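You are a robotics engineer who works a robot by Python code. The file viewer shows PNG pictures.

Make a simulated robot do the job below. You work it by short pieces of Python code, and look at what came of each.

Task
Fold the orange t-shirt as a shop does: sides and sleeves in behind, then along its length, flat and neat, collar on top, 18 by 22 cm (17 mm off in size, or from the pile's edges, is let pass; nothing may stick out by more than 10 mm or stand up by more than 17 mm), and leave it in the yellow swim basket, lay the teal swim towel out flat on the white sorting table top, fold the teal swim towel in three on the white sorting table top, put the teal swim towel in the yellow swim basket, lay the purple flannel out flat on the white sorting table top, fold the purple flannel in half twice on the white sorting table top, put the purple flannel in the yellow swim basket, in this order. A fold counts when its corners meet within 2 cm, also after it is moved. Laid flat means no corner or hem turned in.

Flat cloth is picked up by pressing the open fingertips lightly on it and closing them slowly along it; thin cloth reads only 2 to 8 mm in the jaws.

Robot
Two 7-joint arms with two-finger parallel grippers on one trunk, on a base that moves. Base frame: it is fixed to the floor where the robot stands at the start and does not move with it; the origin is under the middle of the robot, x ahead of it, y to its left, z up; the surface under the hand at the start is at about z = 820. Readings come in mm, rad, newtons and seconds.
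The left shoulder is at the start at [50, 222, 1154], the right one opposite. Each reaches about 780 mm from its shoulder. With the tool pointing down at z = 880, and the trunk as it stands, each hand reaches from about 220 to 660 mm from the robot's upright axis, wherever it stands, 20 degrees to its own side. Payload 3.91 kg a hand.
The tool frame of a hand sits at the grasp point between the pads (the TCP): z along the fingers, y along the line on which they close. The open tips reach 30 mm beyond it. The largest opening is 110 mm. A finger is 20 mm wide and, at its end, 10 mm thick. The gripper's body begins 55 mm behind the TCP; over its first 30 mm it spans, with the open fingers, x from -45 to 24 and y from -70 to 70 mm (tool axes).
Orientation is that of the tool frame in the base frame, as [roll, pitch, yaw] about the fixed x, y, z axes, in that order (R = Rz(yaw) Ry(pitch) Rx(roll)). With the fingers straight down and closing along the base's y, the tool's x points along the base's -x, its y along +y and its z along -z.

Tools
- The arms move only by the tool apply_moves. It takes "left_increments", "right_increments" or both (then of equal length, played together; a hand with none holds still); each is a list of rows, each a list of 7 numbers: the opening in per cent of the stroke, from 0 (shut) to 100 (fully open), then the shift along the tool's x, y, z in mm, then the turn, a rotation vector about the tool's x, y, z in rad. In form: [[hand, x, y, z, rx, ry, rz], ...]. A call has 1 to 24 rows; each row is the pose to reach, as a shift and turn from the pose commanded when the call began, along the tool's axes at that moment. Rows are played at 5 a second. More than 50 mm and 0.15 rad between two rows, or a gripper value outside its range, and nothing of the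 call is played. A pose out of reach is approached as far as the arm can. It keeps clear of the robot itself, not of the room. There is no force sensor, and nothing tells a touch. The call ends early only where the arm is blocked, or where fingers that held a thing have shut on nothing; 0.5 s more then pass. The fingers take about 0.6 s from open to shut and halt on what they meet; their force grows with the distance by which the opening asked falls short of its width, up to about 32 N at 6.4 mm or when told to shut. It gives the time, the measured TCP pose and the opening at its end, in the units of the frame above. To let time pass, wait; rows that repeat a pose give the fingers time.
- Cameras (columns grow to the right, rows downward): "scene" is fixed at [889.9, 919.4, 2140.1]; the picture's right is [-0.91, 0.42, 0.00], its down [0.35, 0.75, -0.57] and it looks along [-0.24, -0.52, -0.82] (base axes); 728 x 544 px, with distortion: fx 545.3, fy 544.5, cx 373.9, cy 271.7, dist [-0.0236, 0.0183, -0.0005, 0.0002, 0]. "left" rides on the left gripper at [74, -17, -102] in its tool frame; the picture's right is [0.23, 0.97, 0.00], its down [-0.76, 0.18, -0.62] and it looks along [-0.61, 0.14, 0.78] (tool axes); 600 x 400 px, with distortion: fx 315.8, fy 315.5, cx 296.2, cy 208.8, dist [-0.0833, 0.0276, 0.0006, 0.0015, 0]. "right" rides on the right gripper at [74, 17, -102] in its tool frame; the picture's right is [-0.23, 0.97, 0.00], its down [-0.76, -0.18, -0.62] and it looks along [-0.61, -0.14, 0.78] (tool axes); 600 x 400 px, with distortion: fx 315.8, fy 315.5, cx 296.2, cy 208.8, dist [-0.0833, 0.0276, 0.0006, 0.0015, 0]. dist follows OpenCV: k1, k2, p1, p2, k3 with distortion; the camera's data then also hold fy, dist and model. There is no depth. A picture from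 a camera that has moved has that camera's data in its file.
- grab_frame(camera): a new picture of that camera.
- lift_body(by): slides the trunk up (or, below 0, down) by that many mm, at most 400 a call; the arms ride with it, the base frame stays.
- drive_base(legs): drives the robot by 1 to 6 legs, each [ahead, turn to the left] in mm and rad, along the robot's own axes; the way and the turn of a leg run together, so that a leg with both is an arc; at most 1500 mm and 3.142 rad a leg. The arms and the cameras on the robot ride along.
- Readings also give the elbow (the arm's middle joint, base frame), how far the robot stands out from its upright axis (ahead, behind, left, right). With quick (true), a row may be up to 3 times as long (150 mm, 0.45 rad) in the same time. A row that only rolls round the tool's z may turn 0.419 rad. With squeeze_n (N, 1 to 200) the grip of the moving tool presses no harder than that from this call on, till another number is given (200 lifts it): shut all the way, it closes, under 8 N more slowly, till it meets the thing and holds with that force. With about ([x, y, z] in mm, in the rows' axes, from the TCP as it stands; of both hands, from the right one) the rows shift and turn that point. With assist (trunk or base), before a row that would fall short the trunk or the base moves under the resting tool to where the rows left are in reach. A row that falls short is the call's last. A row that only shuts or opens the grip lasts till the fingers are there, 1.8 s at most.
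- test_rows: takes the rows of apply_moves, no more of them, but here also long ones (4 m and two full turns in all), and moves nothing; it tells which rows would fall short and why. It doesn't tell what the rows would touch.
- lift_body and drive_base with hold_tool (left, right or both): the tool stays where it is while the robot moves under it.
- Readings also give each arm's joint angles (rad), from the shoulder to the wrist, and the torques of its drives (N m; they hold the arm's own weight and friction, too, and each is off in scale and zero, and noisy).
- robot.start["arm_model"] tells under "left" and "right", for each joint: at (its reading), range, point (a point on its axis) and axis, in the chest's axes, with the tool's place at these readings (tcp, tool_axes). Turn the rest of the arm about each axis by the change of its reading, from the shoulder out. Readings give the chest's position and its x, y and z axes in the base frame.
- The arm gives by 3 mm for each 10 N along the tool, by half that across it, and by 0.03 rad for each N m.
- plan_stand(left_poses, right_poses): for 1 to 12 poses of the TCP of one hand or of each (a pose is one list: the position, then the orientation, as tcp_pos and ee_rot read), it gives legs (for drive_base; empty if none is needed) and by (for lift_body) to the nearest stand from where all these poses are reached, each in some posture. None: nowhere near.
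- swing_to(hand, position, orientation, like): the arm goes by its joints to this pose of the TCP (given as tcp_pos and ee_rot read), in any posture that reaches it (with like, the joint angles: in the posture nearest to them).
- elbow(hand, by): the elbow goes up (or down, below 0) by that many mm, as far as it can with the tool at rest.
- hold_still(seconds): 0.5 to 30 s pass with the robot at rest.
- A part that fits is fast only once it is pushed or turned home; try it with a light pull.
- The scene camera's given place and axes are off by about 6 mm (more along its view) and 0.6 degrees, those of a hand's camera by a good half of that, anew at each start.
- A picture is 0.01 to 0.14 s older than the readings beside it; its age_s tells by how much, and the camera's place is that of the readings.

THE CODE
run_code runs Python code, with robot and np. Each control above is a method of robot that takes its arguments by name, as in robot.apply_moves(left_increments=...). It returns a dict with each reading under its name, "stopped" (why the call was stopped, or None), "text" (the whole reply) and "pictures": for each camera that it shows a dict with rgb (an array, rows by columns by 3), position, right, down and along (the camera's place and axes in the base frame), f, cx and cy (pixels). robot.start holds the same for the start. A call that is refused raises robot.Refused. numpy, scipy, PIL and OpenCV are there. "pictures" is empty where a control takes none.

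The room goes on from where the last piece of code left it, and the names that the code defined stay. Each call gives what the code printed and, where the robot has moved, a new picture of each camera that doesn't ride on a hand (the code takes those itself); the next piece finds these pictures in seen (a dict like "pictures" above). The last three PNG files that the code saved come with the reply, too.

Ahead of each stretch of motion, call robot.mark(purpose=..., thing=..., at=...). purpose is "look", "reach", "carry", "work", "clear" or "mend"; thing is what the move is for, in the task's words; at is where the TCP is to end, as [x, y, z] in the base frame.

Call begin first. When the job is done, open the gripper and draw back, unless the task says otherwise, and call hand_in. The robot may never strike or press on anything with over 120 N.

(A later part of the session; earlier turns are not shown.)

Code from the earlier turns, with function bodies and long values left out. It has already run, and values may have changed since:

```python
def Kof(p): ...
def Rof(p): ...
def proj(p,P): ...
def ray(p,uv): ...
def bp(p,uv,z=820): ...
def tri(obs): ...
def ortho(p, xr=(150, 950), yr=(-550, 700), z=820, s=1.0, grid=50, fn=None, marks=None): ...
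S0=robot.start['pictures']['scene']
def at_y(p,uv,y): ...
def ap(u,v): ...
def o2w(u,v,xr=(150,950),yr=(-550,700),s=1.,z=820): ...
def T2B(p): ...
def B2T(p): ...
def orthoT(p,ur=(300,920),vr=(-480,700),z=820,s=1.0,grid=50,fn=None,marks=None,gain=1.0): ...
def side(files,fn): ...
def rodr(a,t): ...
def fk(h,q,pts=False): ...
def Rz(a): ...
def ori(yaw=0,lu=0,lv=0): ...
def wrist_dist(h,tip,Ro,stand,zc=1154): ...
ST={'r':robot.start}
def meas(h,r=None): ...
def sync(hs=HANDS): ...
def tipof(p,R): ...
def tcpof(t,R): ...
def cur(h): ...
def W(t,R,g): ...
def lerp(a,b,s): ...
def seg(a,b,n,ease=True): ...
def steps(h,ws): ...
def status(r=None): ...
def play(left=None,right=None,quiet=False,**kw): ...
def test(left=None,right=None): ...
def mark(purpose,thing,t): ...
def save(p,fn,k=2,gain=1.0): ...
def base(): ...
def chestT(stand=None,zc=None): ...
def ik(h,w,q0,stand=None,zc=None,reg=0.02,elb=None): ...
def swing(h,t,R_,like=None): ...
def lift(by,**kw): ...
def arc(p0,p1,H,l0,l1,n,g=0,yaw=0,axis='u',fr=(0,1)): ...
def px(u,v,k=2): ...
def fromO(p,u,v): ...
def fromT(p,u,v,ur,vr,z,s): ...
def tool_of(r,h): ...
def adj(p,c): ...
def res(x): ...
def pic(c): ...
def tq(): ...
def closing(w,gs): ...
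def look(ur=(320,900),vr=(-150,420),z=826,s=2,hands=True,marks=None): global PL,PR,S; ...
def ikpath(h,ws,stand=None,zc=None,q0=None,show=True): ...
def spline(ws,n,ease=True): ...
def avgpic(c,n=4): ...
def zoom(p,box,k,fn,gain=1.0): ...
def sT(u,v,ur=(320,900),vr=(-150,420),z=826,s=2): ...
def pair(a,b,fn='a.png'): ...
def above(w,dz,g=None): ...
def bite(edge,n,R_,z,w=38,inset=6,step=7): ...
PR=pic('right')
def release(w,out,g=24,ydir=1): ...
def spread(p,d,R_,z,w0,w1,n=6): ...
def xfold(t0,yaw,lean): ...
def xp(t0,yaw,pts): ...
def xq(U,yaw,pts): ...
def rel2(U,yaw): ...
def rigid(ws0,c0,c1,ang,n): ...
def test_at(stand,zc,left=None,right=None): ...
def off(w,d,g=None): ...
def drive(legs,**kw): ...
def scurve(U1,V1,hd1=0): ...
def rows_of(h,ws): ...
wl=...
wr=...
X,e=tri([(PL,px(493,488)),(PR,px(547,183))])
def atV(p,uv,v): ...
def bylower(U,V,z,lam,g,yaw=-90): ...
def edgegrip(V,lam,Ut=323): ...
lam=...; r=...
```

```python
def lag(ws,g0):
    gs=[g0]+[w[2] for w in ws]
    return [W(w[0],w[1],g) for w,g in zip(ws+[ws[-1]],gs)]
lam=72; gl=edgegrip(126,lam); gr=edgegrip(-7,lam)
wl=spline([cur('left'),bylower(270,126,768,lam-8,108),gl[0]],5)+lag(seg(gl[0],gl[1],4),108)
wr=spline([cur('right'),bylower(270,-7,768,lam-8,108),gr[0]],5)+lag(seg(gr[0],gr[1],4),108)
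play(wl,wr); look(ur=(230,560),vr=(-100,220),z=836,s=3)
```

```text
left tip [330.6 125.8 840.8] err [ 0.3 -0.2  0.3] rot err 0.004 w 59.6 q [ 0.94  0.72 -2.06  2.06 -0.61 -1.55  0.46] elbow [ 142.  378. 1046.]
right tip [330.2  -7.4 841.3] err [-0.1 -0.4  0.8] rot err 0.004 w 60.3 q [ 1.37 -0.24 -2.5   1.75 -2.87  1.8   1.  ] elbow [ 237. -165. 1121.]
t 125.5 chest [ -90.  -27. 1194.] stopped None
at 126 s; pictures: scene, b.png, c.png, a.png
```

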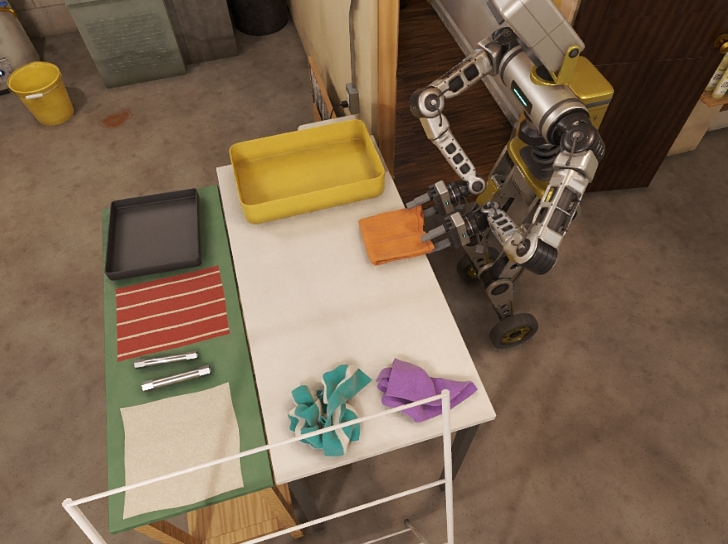

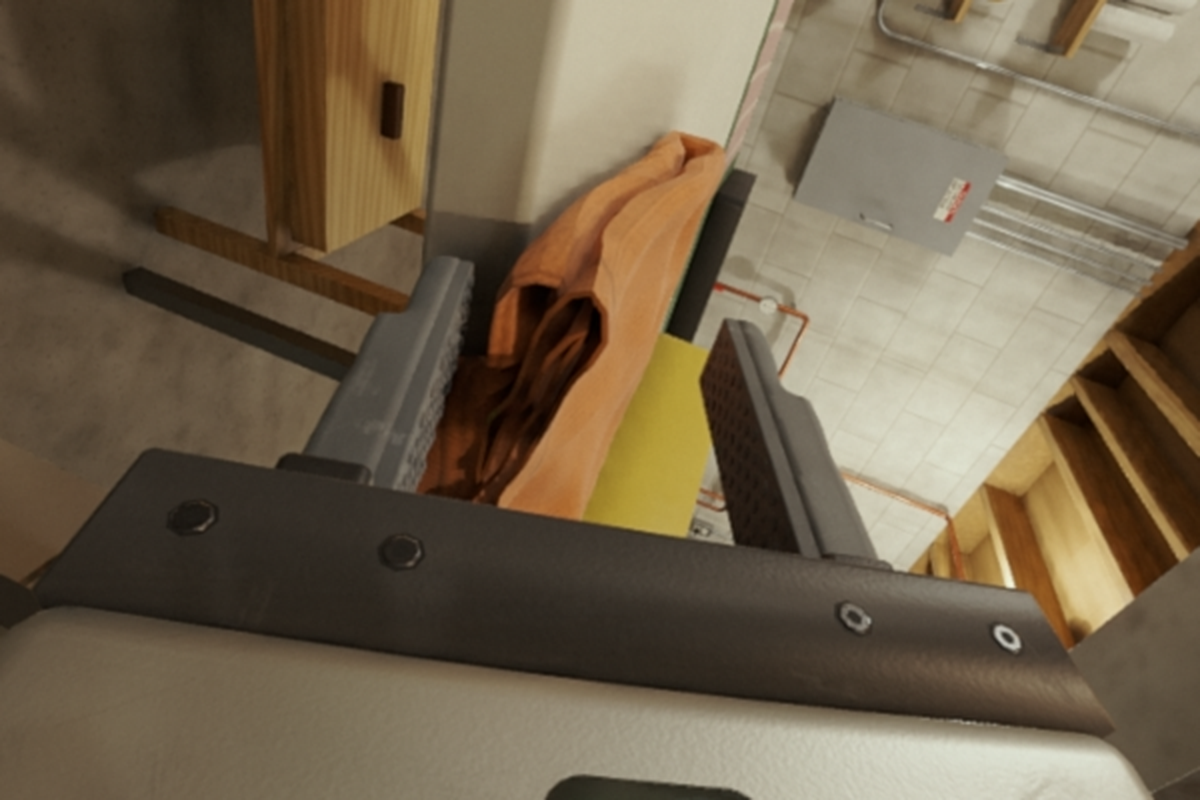

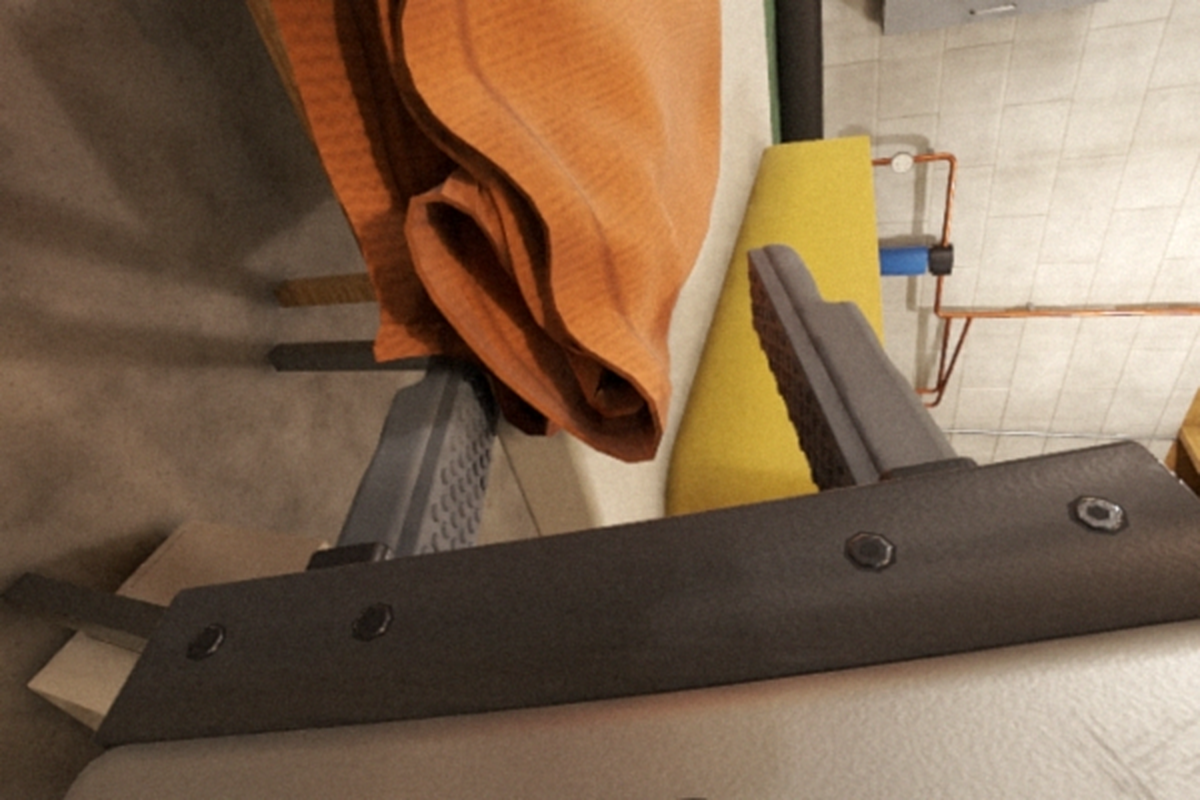

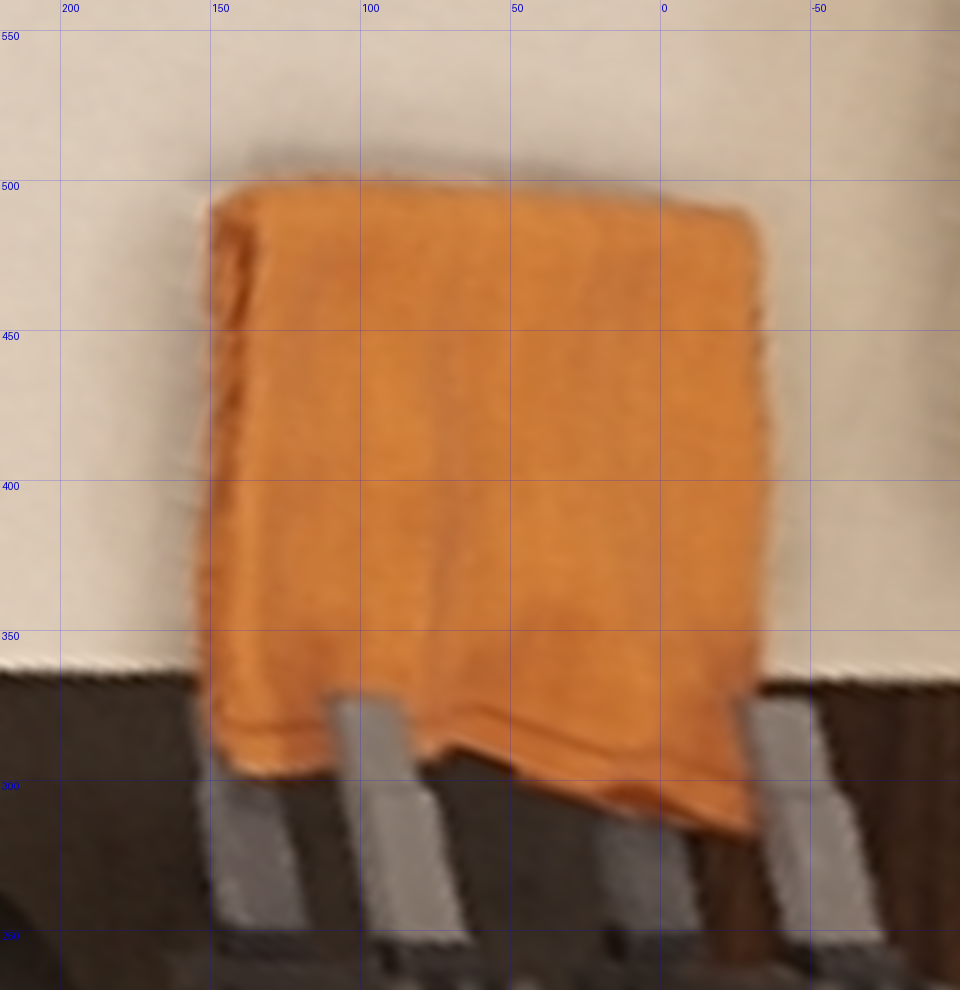

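```python
def gam(p,g=0.6):
    q=dict(p); q['rgb']=(255*(p['rgb']/255.)**g).astype(np.uint8); return q
zoom(gam(avgpic('left')),(180,100,360,270),6,'a.png'); zoom(gam(avgpic('right')),(160,60,380,280),5,'b.png')
def atV(p,uv,v):
    d=B2T(ray(p,uv)[0]); o=B2T(p['position']); return o+d*(v-o[1])/d[1]
print('L shoulder corner',atV(PL,px(525,283),152).round(1),'L hem corner',atV(PL,px(580,293),152).round(1))
print('R shoulder corner',atV(PR,px(546,433),-28).round(1),'R hem corner',atV(PR,px(645,460),-25).round(1),'R neck',atV(PR,px(375,360),8).round(1))
```

```text
L shoulder corner [290.  152.  834.2] L hem corner [293.5 152.  843.2]
R shoulder corner [311. -28. 825.] R hem corner [300.5 -25.  853. ] R neck [291.7   8.  804.9]
at 126 s; pictures: a.png, b.png
```

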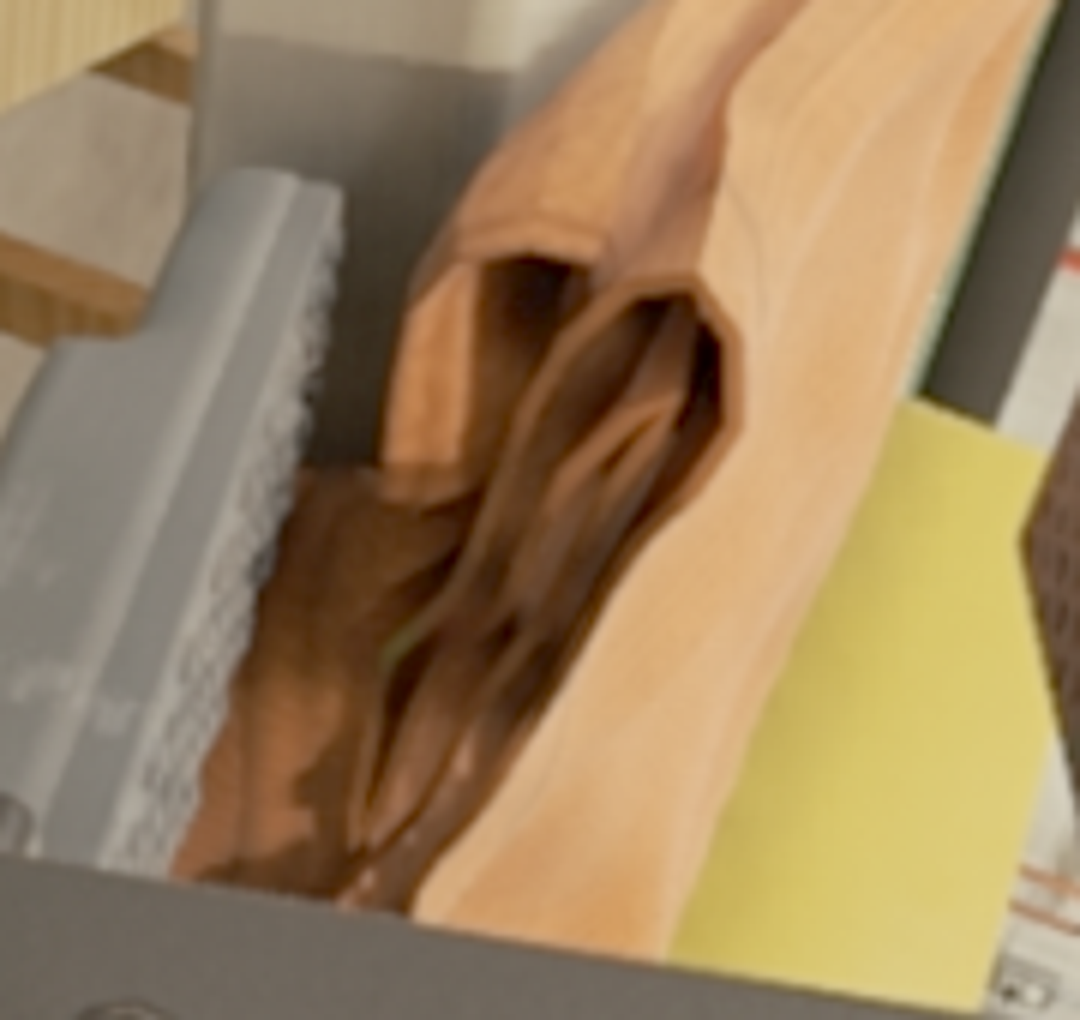

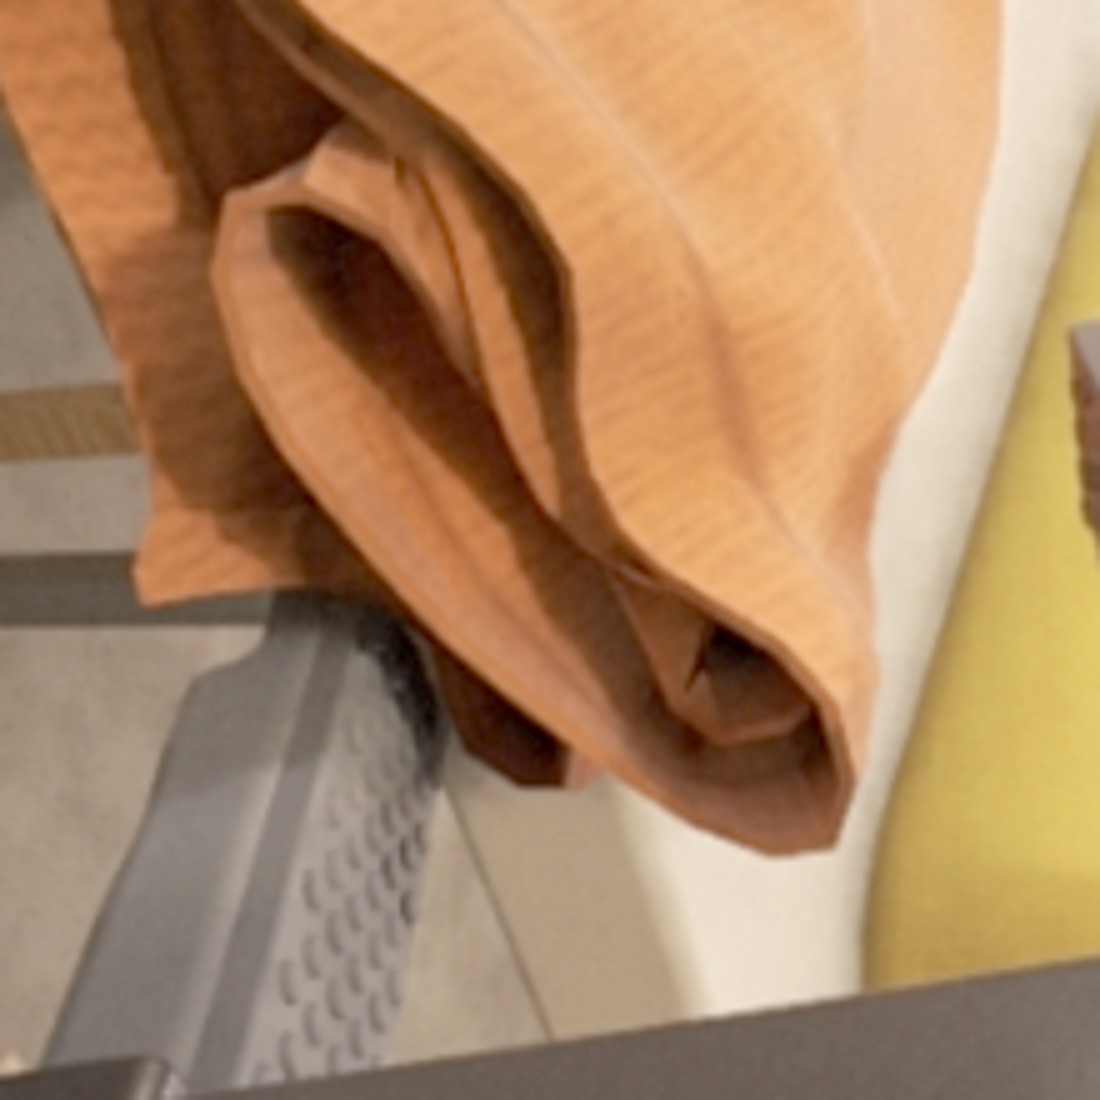

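```python
def fin(V): 
    c=bylower(324.5,V,822,lam,8); ws=lag(seg(bylower(321,V,812,lam,60),c,4,ease=False),60); ws[-1]=W(ws[-1][0],ws[-1][1],0); return ws
mark('reach','orange t-shirt',(325,126,826))
play(fin(126),fin(-7))
zoom(gam(pic('left')),(150,60,400,280),4,'a.png'); zoom(gam(pic('right')),(150,60,400,280),4,'b.png')
```

```text
left tip [325.9 126.8 827.3] err [0.2 0.8 1.5] rot err 0.007 w 7.4 q [ 0.9   0.7  -2.07  2.02 -0.64 -1.55  0.48] elbow [ 140.  375. 1039.]
right tip [326.1  -7.2 827. ] err [ 0.4 -0.2  1.2] rot err 0.005 w 7.0 q [ 1.34 -0.28 -2.55  1.7  -2.86  1.79  1.04] elbow [ 232. -156. 1113.]
t 127.6 chest [ -91.  -27. 1194.] stopped None
at 128 s; pictures: scene, a.png, b.png
```

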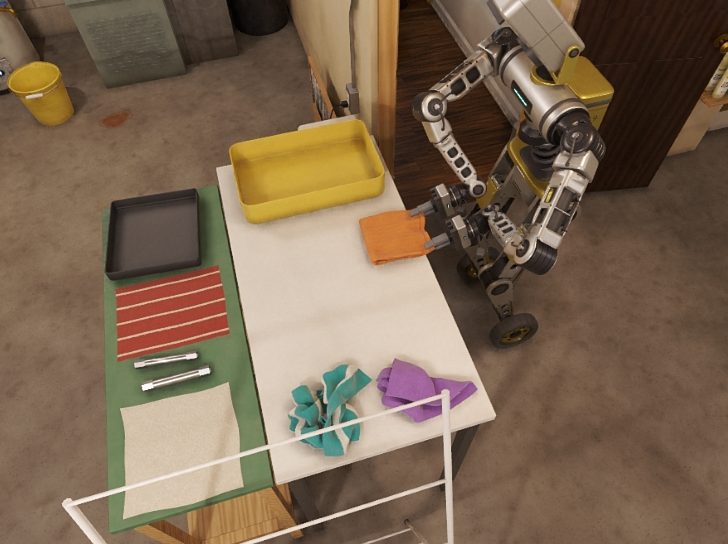

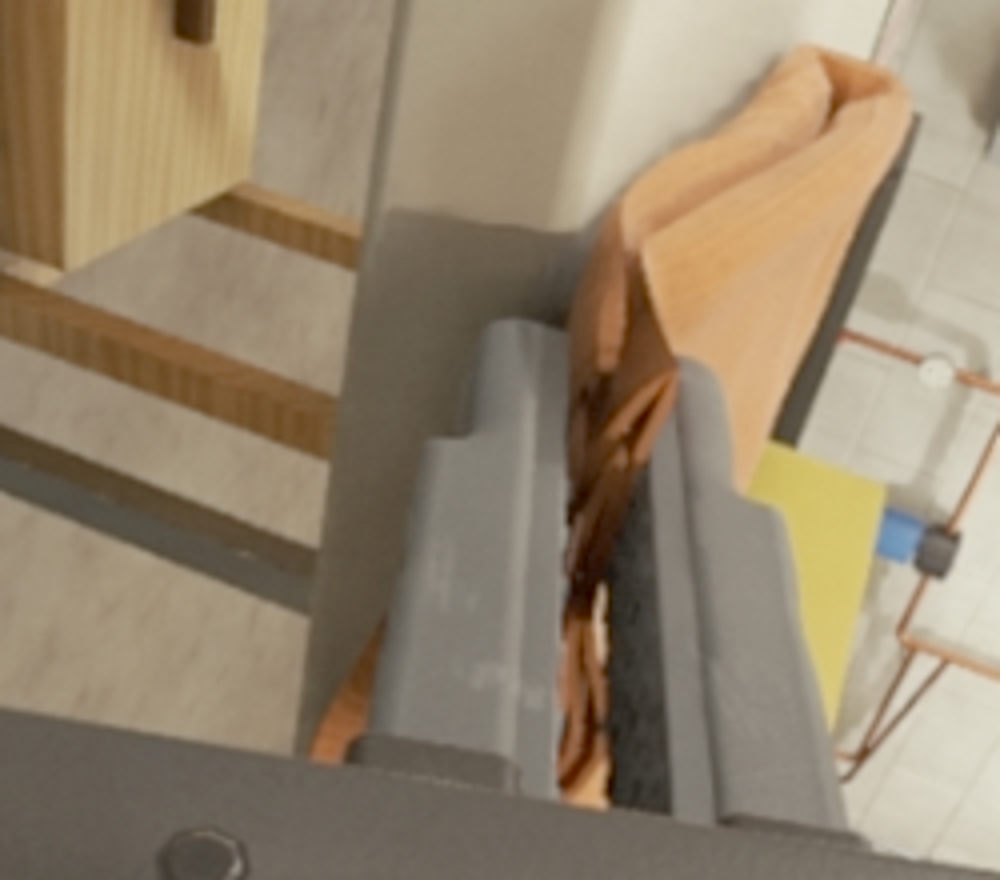

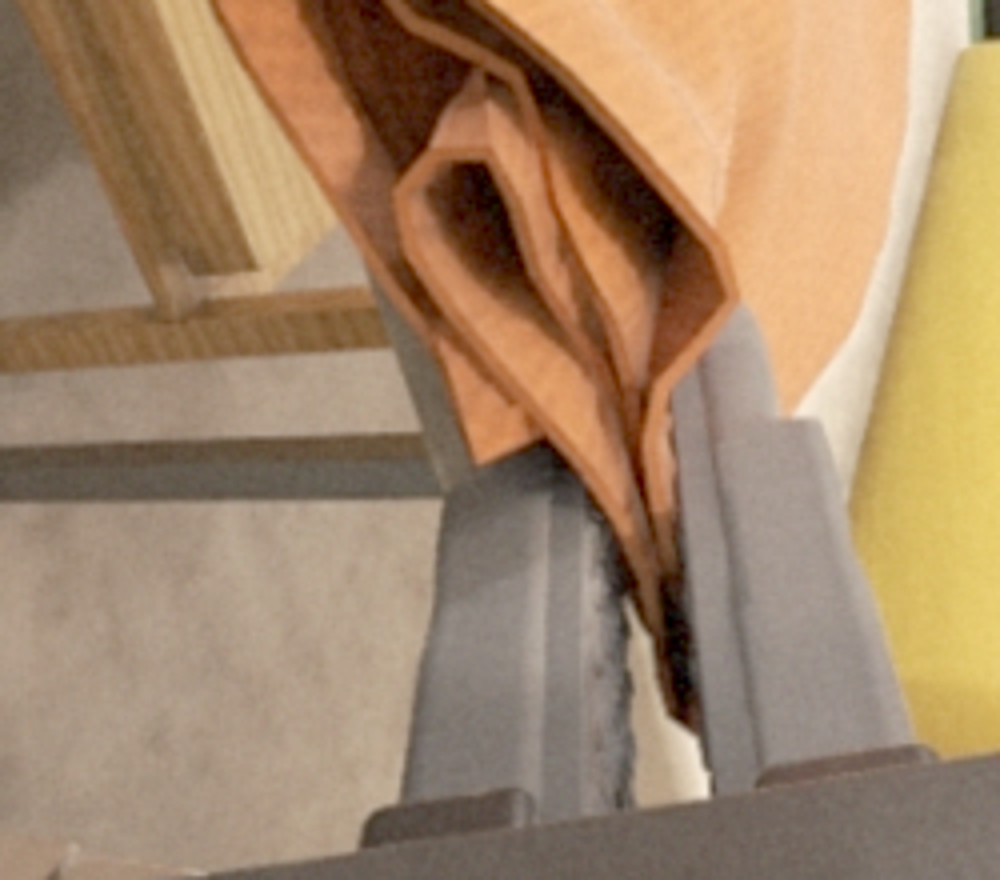

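```python
def carry(V,dv):
    return [W((348,V,905),ori(-90,-50),0),W((355,V-0.1*dv,995),ori(-90,-20),0),W((325,V-0.5*dv,1075),ori(-90,-3),0),W((255,V-dv,1118),ori(-90,5),0)]
wl=spline([cur('left')]+carry(126.5,150),18); wr=spline([cur('right')]+carry(-7,150),18)
print(steps('left',wl),steps('right',wr)); r=test(wl,wr)
if 'every row' in r['text']:
    mark('carry','orange t-shirt',wl[-1][0]); play(wl,wr)
    S=pic('scene'); zoom(S,(340,40,520,280),5,'a.png',1.2); save(pic('left'),'b.png',gain=1.2); save(pic('right'),'c.png',gain=1.2)
```

```text
(np.float64(29.895252662023346), 0.12228307194626882) (np.float64(29.895201053089146), 0.12228278965764211)
every row is in reach
left tip [ 255.6  -22.8 1119.2] err [0.6 0.7 1.2] rot err 0.004 w 6.7 q [ 1.86  0.27 -1.41  1.73  1.98 -1.76 -0.05] elbow [ 237.  258. 1280.]
right tip [ 254.6 -156.9 1118.6] err [-0.4  0.1  0.6] rot err 0.003 w 7.0 q [ 2.08  0.7  -1.66  1.97 -1.04  1.67 -0.29] elbow [ 173. -425. 1309.]
t 131.9 chest [ -90.  -27. 1194.] stopped None
at 133 s; pictures: scene, a.png, b.png, c.png
```

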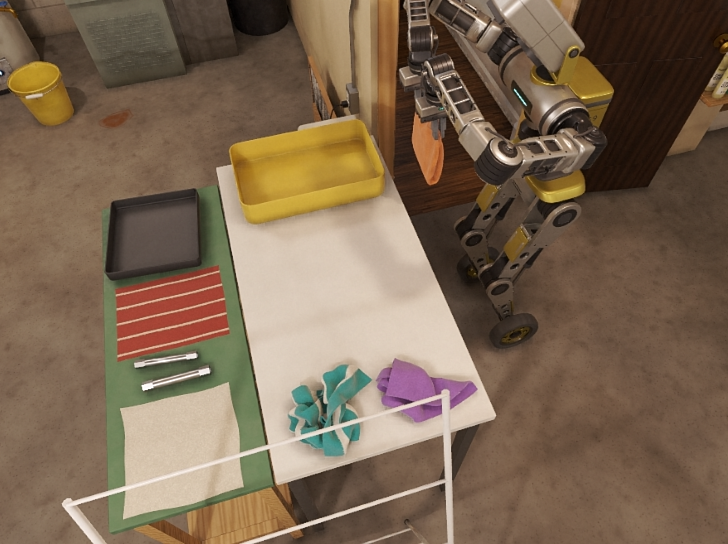

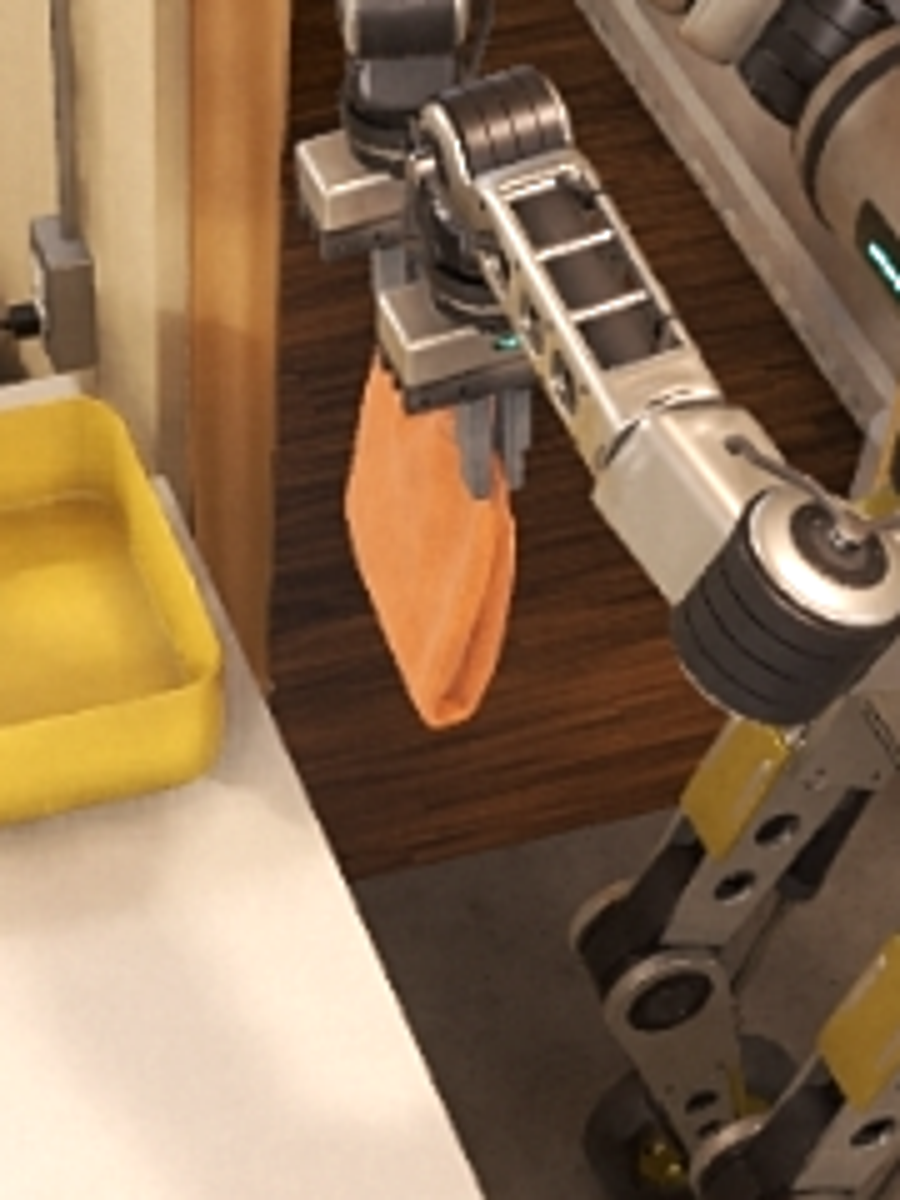

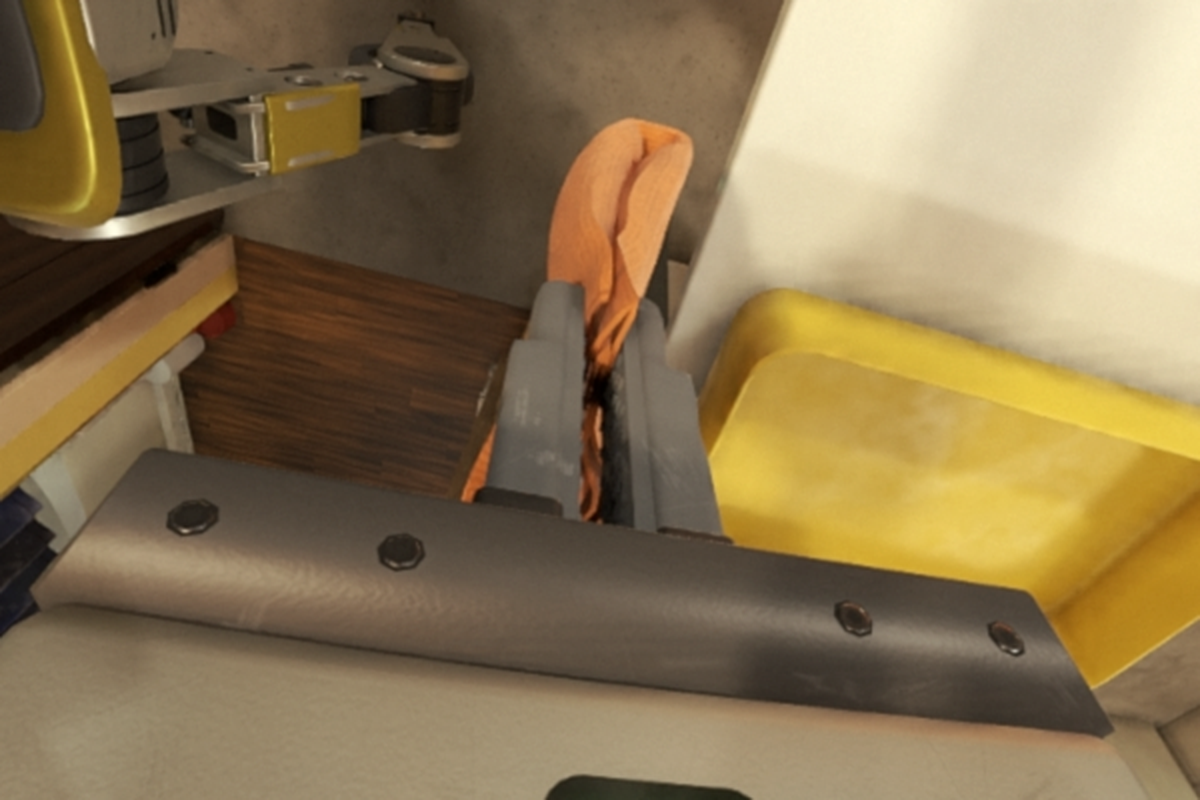

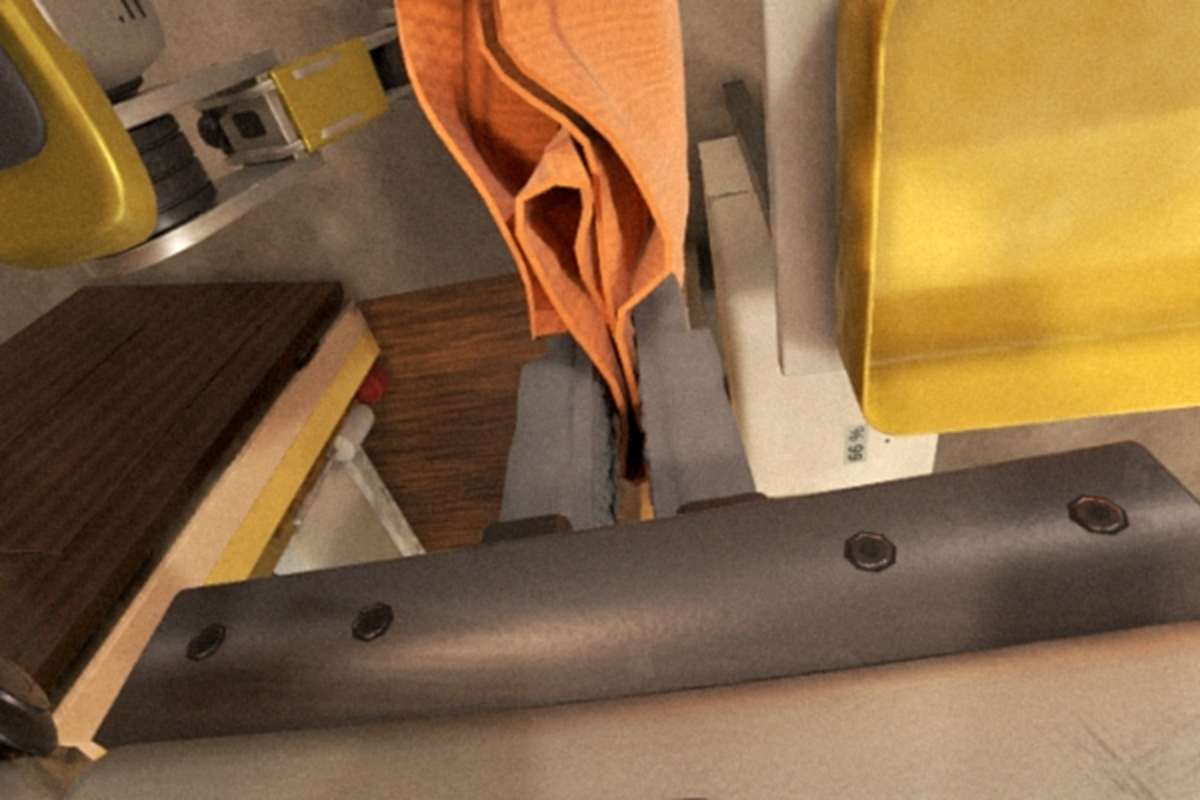

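```python
PR=pic('right'); PL=pic('left')
print('threshold',B2T(bp(PR,[px(362,300),px(510,277)],0)).round(),B2T(bp(PL,[px(235,237),px(525,308)],0)).round())
for uv in ((396,20),(395,100),(394,170),(378,20),(378,100),(372,100)):
    print(uv,atV(S0,uv,-640).round())
def along(legs,pts,n=6):
    U,V,h=base(); h=np.radians(h); out=[]
    for s_,t in legs:
        for i in range(n):
            ch=s_/n*np.sinc(t/n/2/np.pi); U+=ch*np.cos(h+t/n/2); V+=ch*np.sin(h+t/n/2); h+=t/n
            out.append([round(np.degrees(h))]+[(np.array([U,V])+Rz(h)[:2,:2]@p).round() for p in pts])
    return out
c,Rc=chestT(); el=(Rc.T@(B2T(ST['r']['right_elbow'])-c))[:2]
legs=scurve(185,-95,-10); print(legs)
for o in along(legs,[el,np.array([70,170.]),np.array([180,-160.])]): print(o)
```

```text
threshold [[-511. -648.    0.]
 [-146. -661.    0.]] [[-527. -654.    0.]
 [ 143. -657.    0.]]
(396, 20) [ 164. -640. 1096.]
(395, 100) [ 157. -640.  761.]
(394, 170) [ 149. -640.  375.]
(378, 20) [ 229. -640. 1107.]
(378, 100) [ 227. -640.  777.]
(372, 100) [ 251. -640.  783.]
[[np.float64(142.72946593033004), np.float64(-0.39150069486225797)], [np.float64(142.72946593033004), np.float64(0.216322746511256)]]
[-4, array([ 168., -443.]), array([ 14., 137.]), array([ 102., -200.])]
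[-7, array([ 164., -460.]), array([ 48., 129.]), array([ 114., -213.])]
[-11, array([ 159., -477.]), array([ 82., 119.]), array([ 126., -227.])]
[-15, array([ 153., -493.]), array([115., 106.]), array([ 136., -241.])]
[-19, array([ 146., -508.]), array([147.,  92.]), array([ 145., -256.])]
[-22, array([ 138., -524.]), array([178.,  75.]), array([ 154., -272.])]
[-20, array([ 177., -529.]), array([195.,  71.]), array([ 184., -276.])]
[-18, array([ 216., -532.]), array([213.,  68.]), array([ 214., -280.])]
[-16, array([ 255., -535.]), array([230.,  65.]), array([ 244., -283.])]
[-14, array([ 294., -536.]), array([248.,  63.]), array([ 274., -284.])]
[-12, array([ 334., -535.]), array([266.,  61.]), array([ 304., -285.])]
[-10, array([ 373., -533.]), array([283.,  60.]), array([ 334., -284.])]
at 137 s; pictures: none, as the robot has not moved
```

```python
print('table leg foot',B2T(bp(PR,px(735,85),0)).round())
mark('carry','orange t-shirt',(590,-258,845))
drive(legs); status()
def laypath(V,pts): return [W((u,V,z),ori(-90,l),0) for u,z,l in pts]
HS=66.7; VC=-258
pts=((440,1075,12),(405,1000,16),(470,965,26),(535,905,34),(566,850,38))
test(laypath(VC+HS,pts),laypath(VC-HS,pts))
S=pic('scene'); save(pic('left'),'b.png',gain=1.2); save(pic('right'),'c.png',gain=1.2)
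```

```text
table leg foot [[ 374. -368.    0.]]
base [188.7 -95.3  -9.9] None
left tip [ 526.2 -149.6 1118.5] err [0. 0. 0.] rot err 0.0 w 6.7 q [ 1.86  0.27 -1.41  1.73  1.98 -1.76 -0.05] elbow [ 558.  130. 1280.]
right tip [ 502.5 -281.8 1118.5] err [0. 0. 0.] rot err 0.0 w 7.0 q [ 2.08  0.7  -1.66  1.97 -1.04  1.67 -0.29] elbow [ 374. -531. 1309.]
t 139.9 chest [ 185.  -93. 1194.] stopped None
every row is in reach
at 141 s; pictures: scene, b.png, c.png
```

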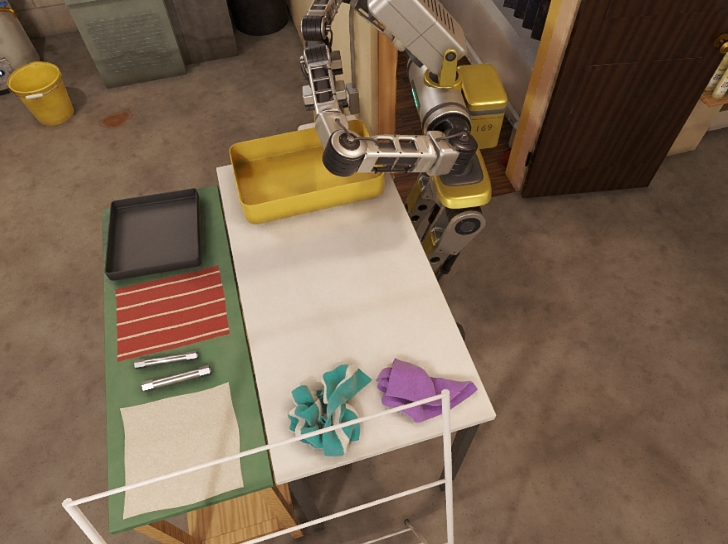

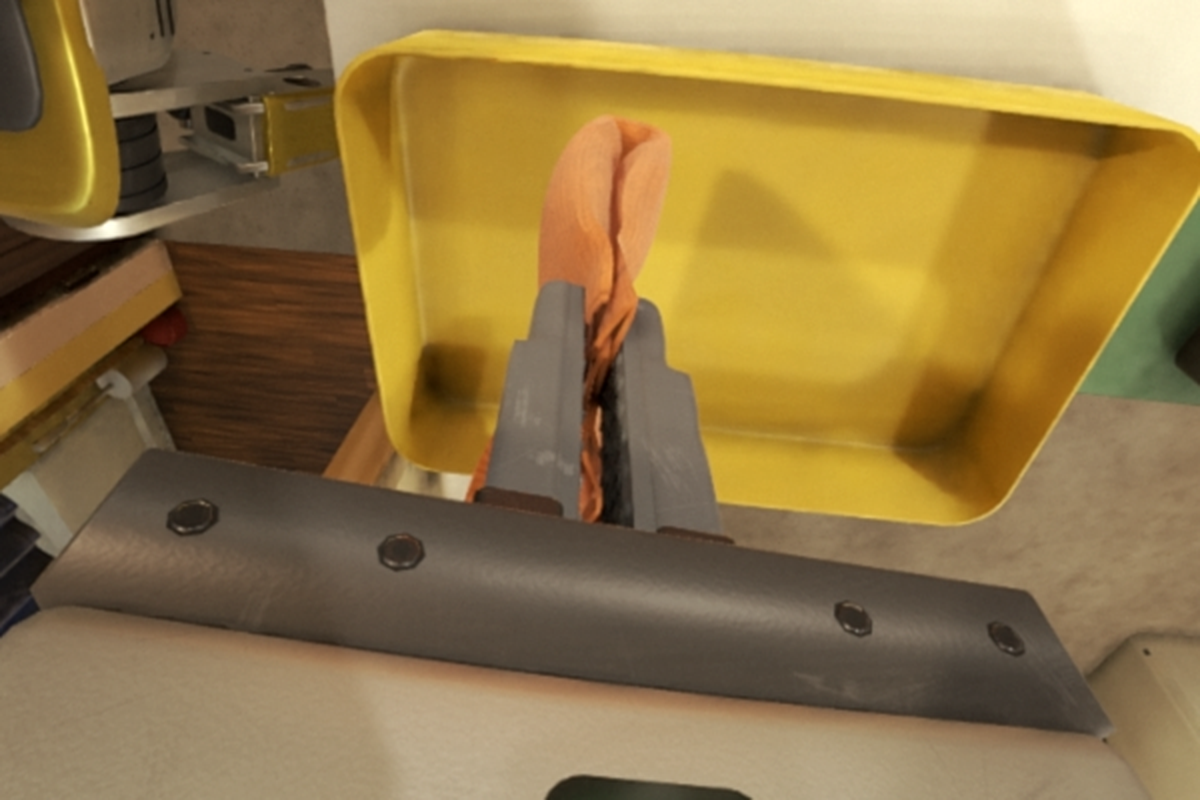

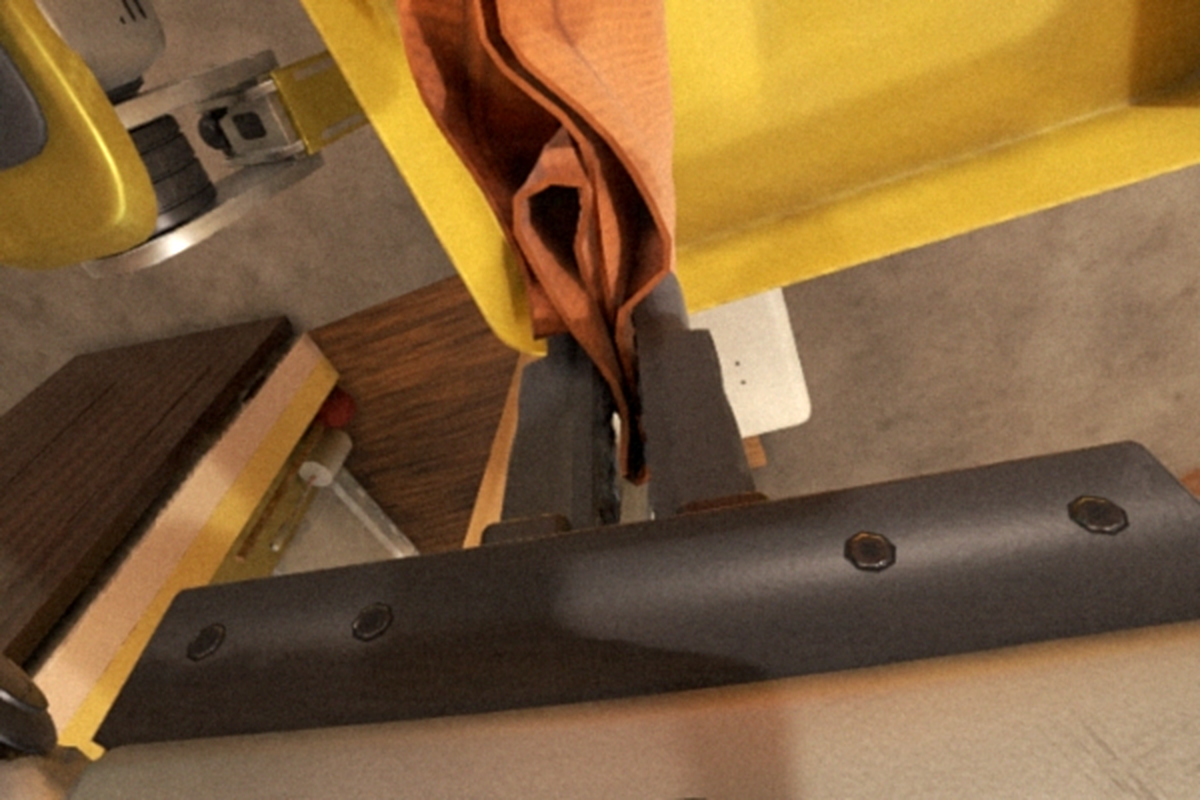

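```python
PL=pic('left')
pair(dict(p=PL,ur=(330,850),vr=(-440,-80),z=824,s=1.7,grid=20),dict(p=PL,ur=(330,850),vr=(-440,-80),z=915,s=1.7,grid=20))
for l in (42,46,50):
    pts=((440,1075,12),(408,1000,16),(470,965,28),(535,905,38),(566,850,l)); print(l,end=' ')
    test(laypath(VC+HS,pts),laypath(VC-HS,pts))
```

```text
42 every row is in reach
46 every row is in reach
50 left hand would fall short: row 5 (row 5: the arm is stretched; short by 5.0 mm and 0.017 rad; the last pose is in reach with the trunk moved by -50.0 mm; with assist the robot looks for a place from which the rows are in reach)
at 141 s; pictures: scene, a.png
```

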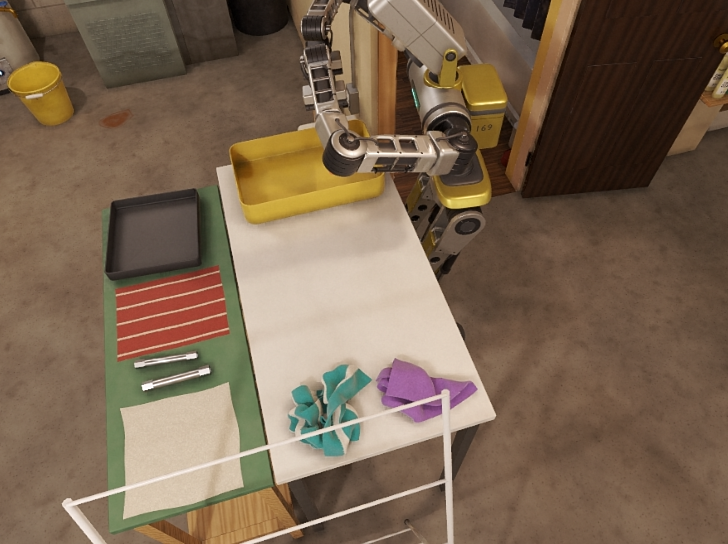

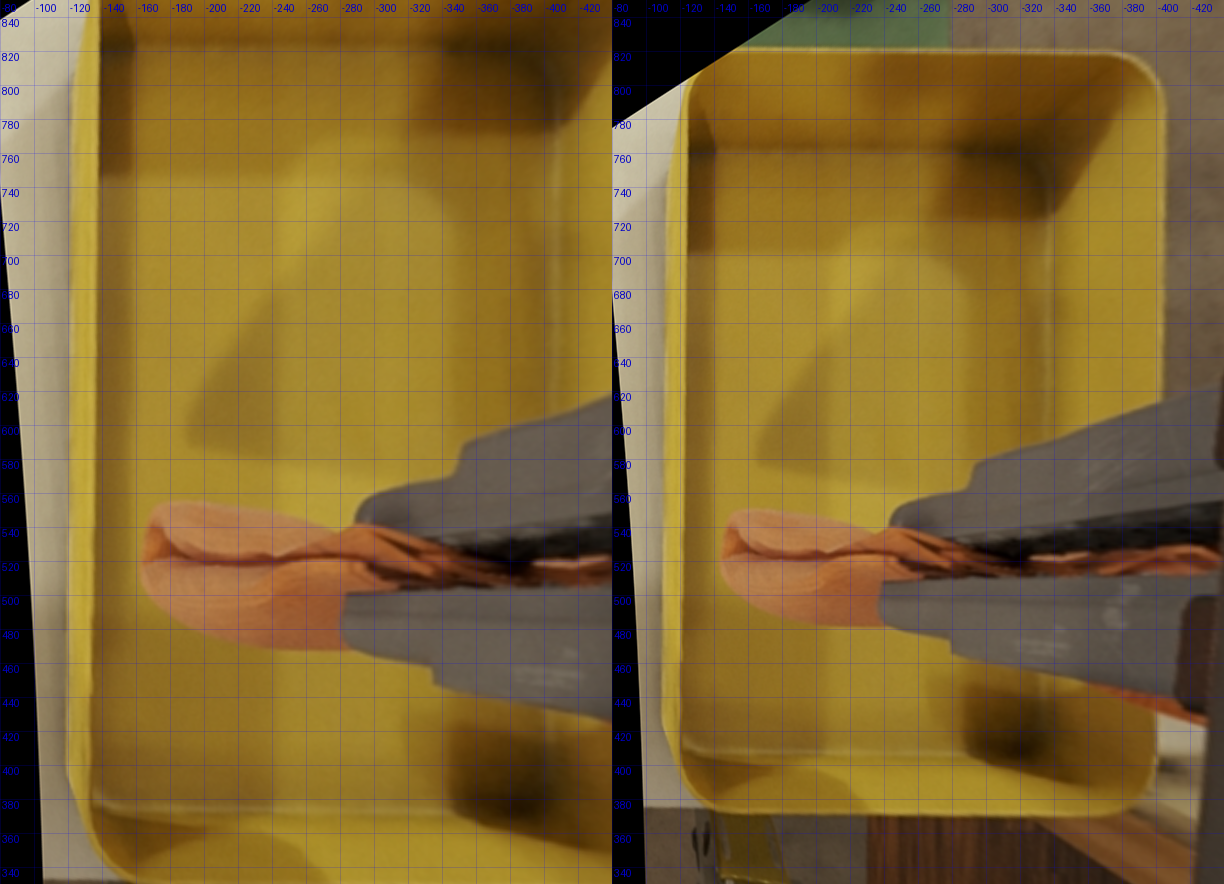

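```python
VC=-266
pts=((445,1075,12),(413,1003,16),(478,968,27),(533,917,37),(570,846,45))
wl=spline([cur('left')]+laypath(VC+HS,pts),22); wr=spline([cur('right')]+laypath(VC-HS,pts),22)
print(steps('left',wl),steps('right',wr)); r=test(wl,wr)
if 'every row' in r['text']:
    mark('carry','orange t-shirt',wl[-1][0]); play(wl,wr); look(ur=(330,850),vr=(-480,-60),z=845,s=2)
```

```text
(np.float64(30.141329606328416), 0.055670328731810215) (np.float64(29.478085795437085), 0.054035826392981226)
every row is in reach
left tip [ 569.7 -199.2  846.4] err [-0.3  0.1  0.4] rot err 0.003 w 6.7 q [ 1.22 -0.27 -1.66  0.29  1.99 -1.84 -0.83] elbow [ 515.  -25. 1095.]
right tip [ 570.1 -332.3  846.1] err [0.1 0.4 0.1] rot err 0.002 w 7.0 q [ 1.34  0.19 -1.94  0.71 -1.14  1.88 -1.23] elbow [ 473. -406. 1120.]
t 145.7 chest [ 185.  -93. 1194.] stopped None
at 146 s; pictures: scene, b.png, c.png, a.png
```

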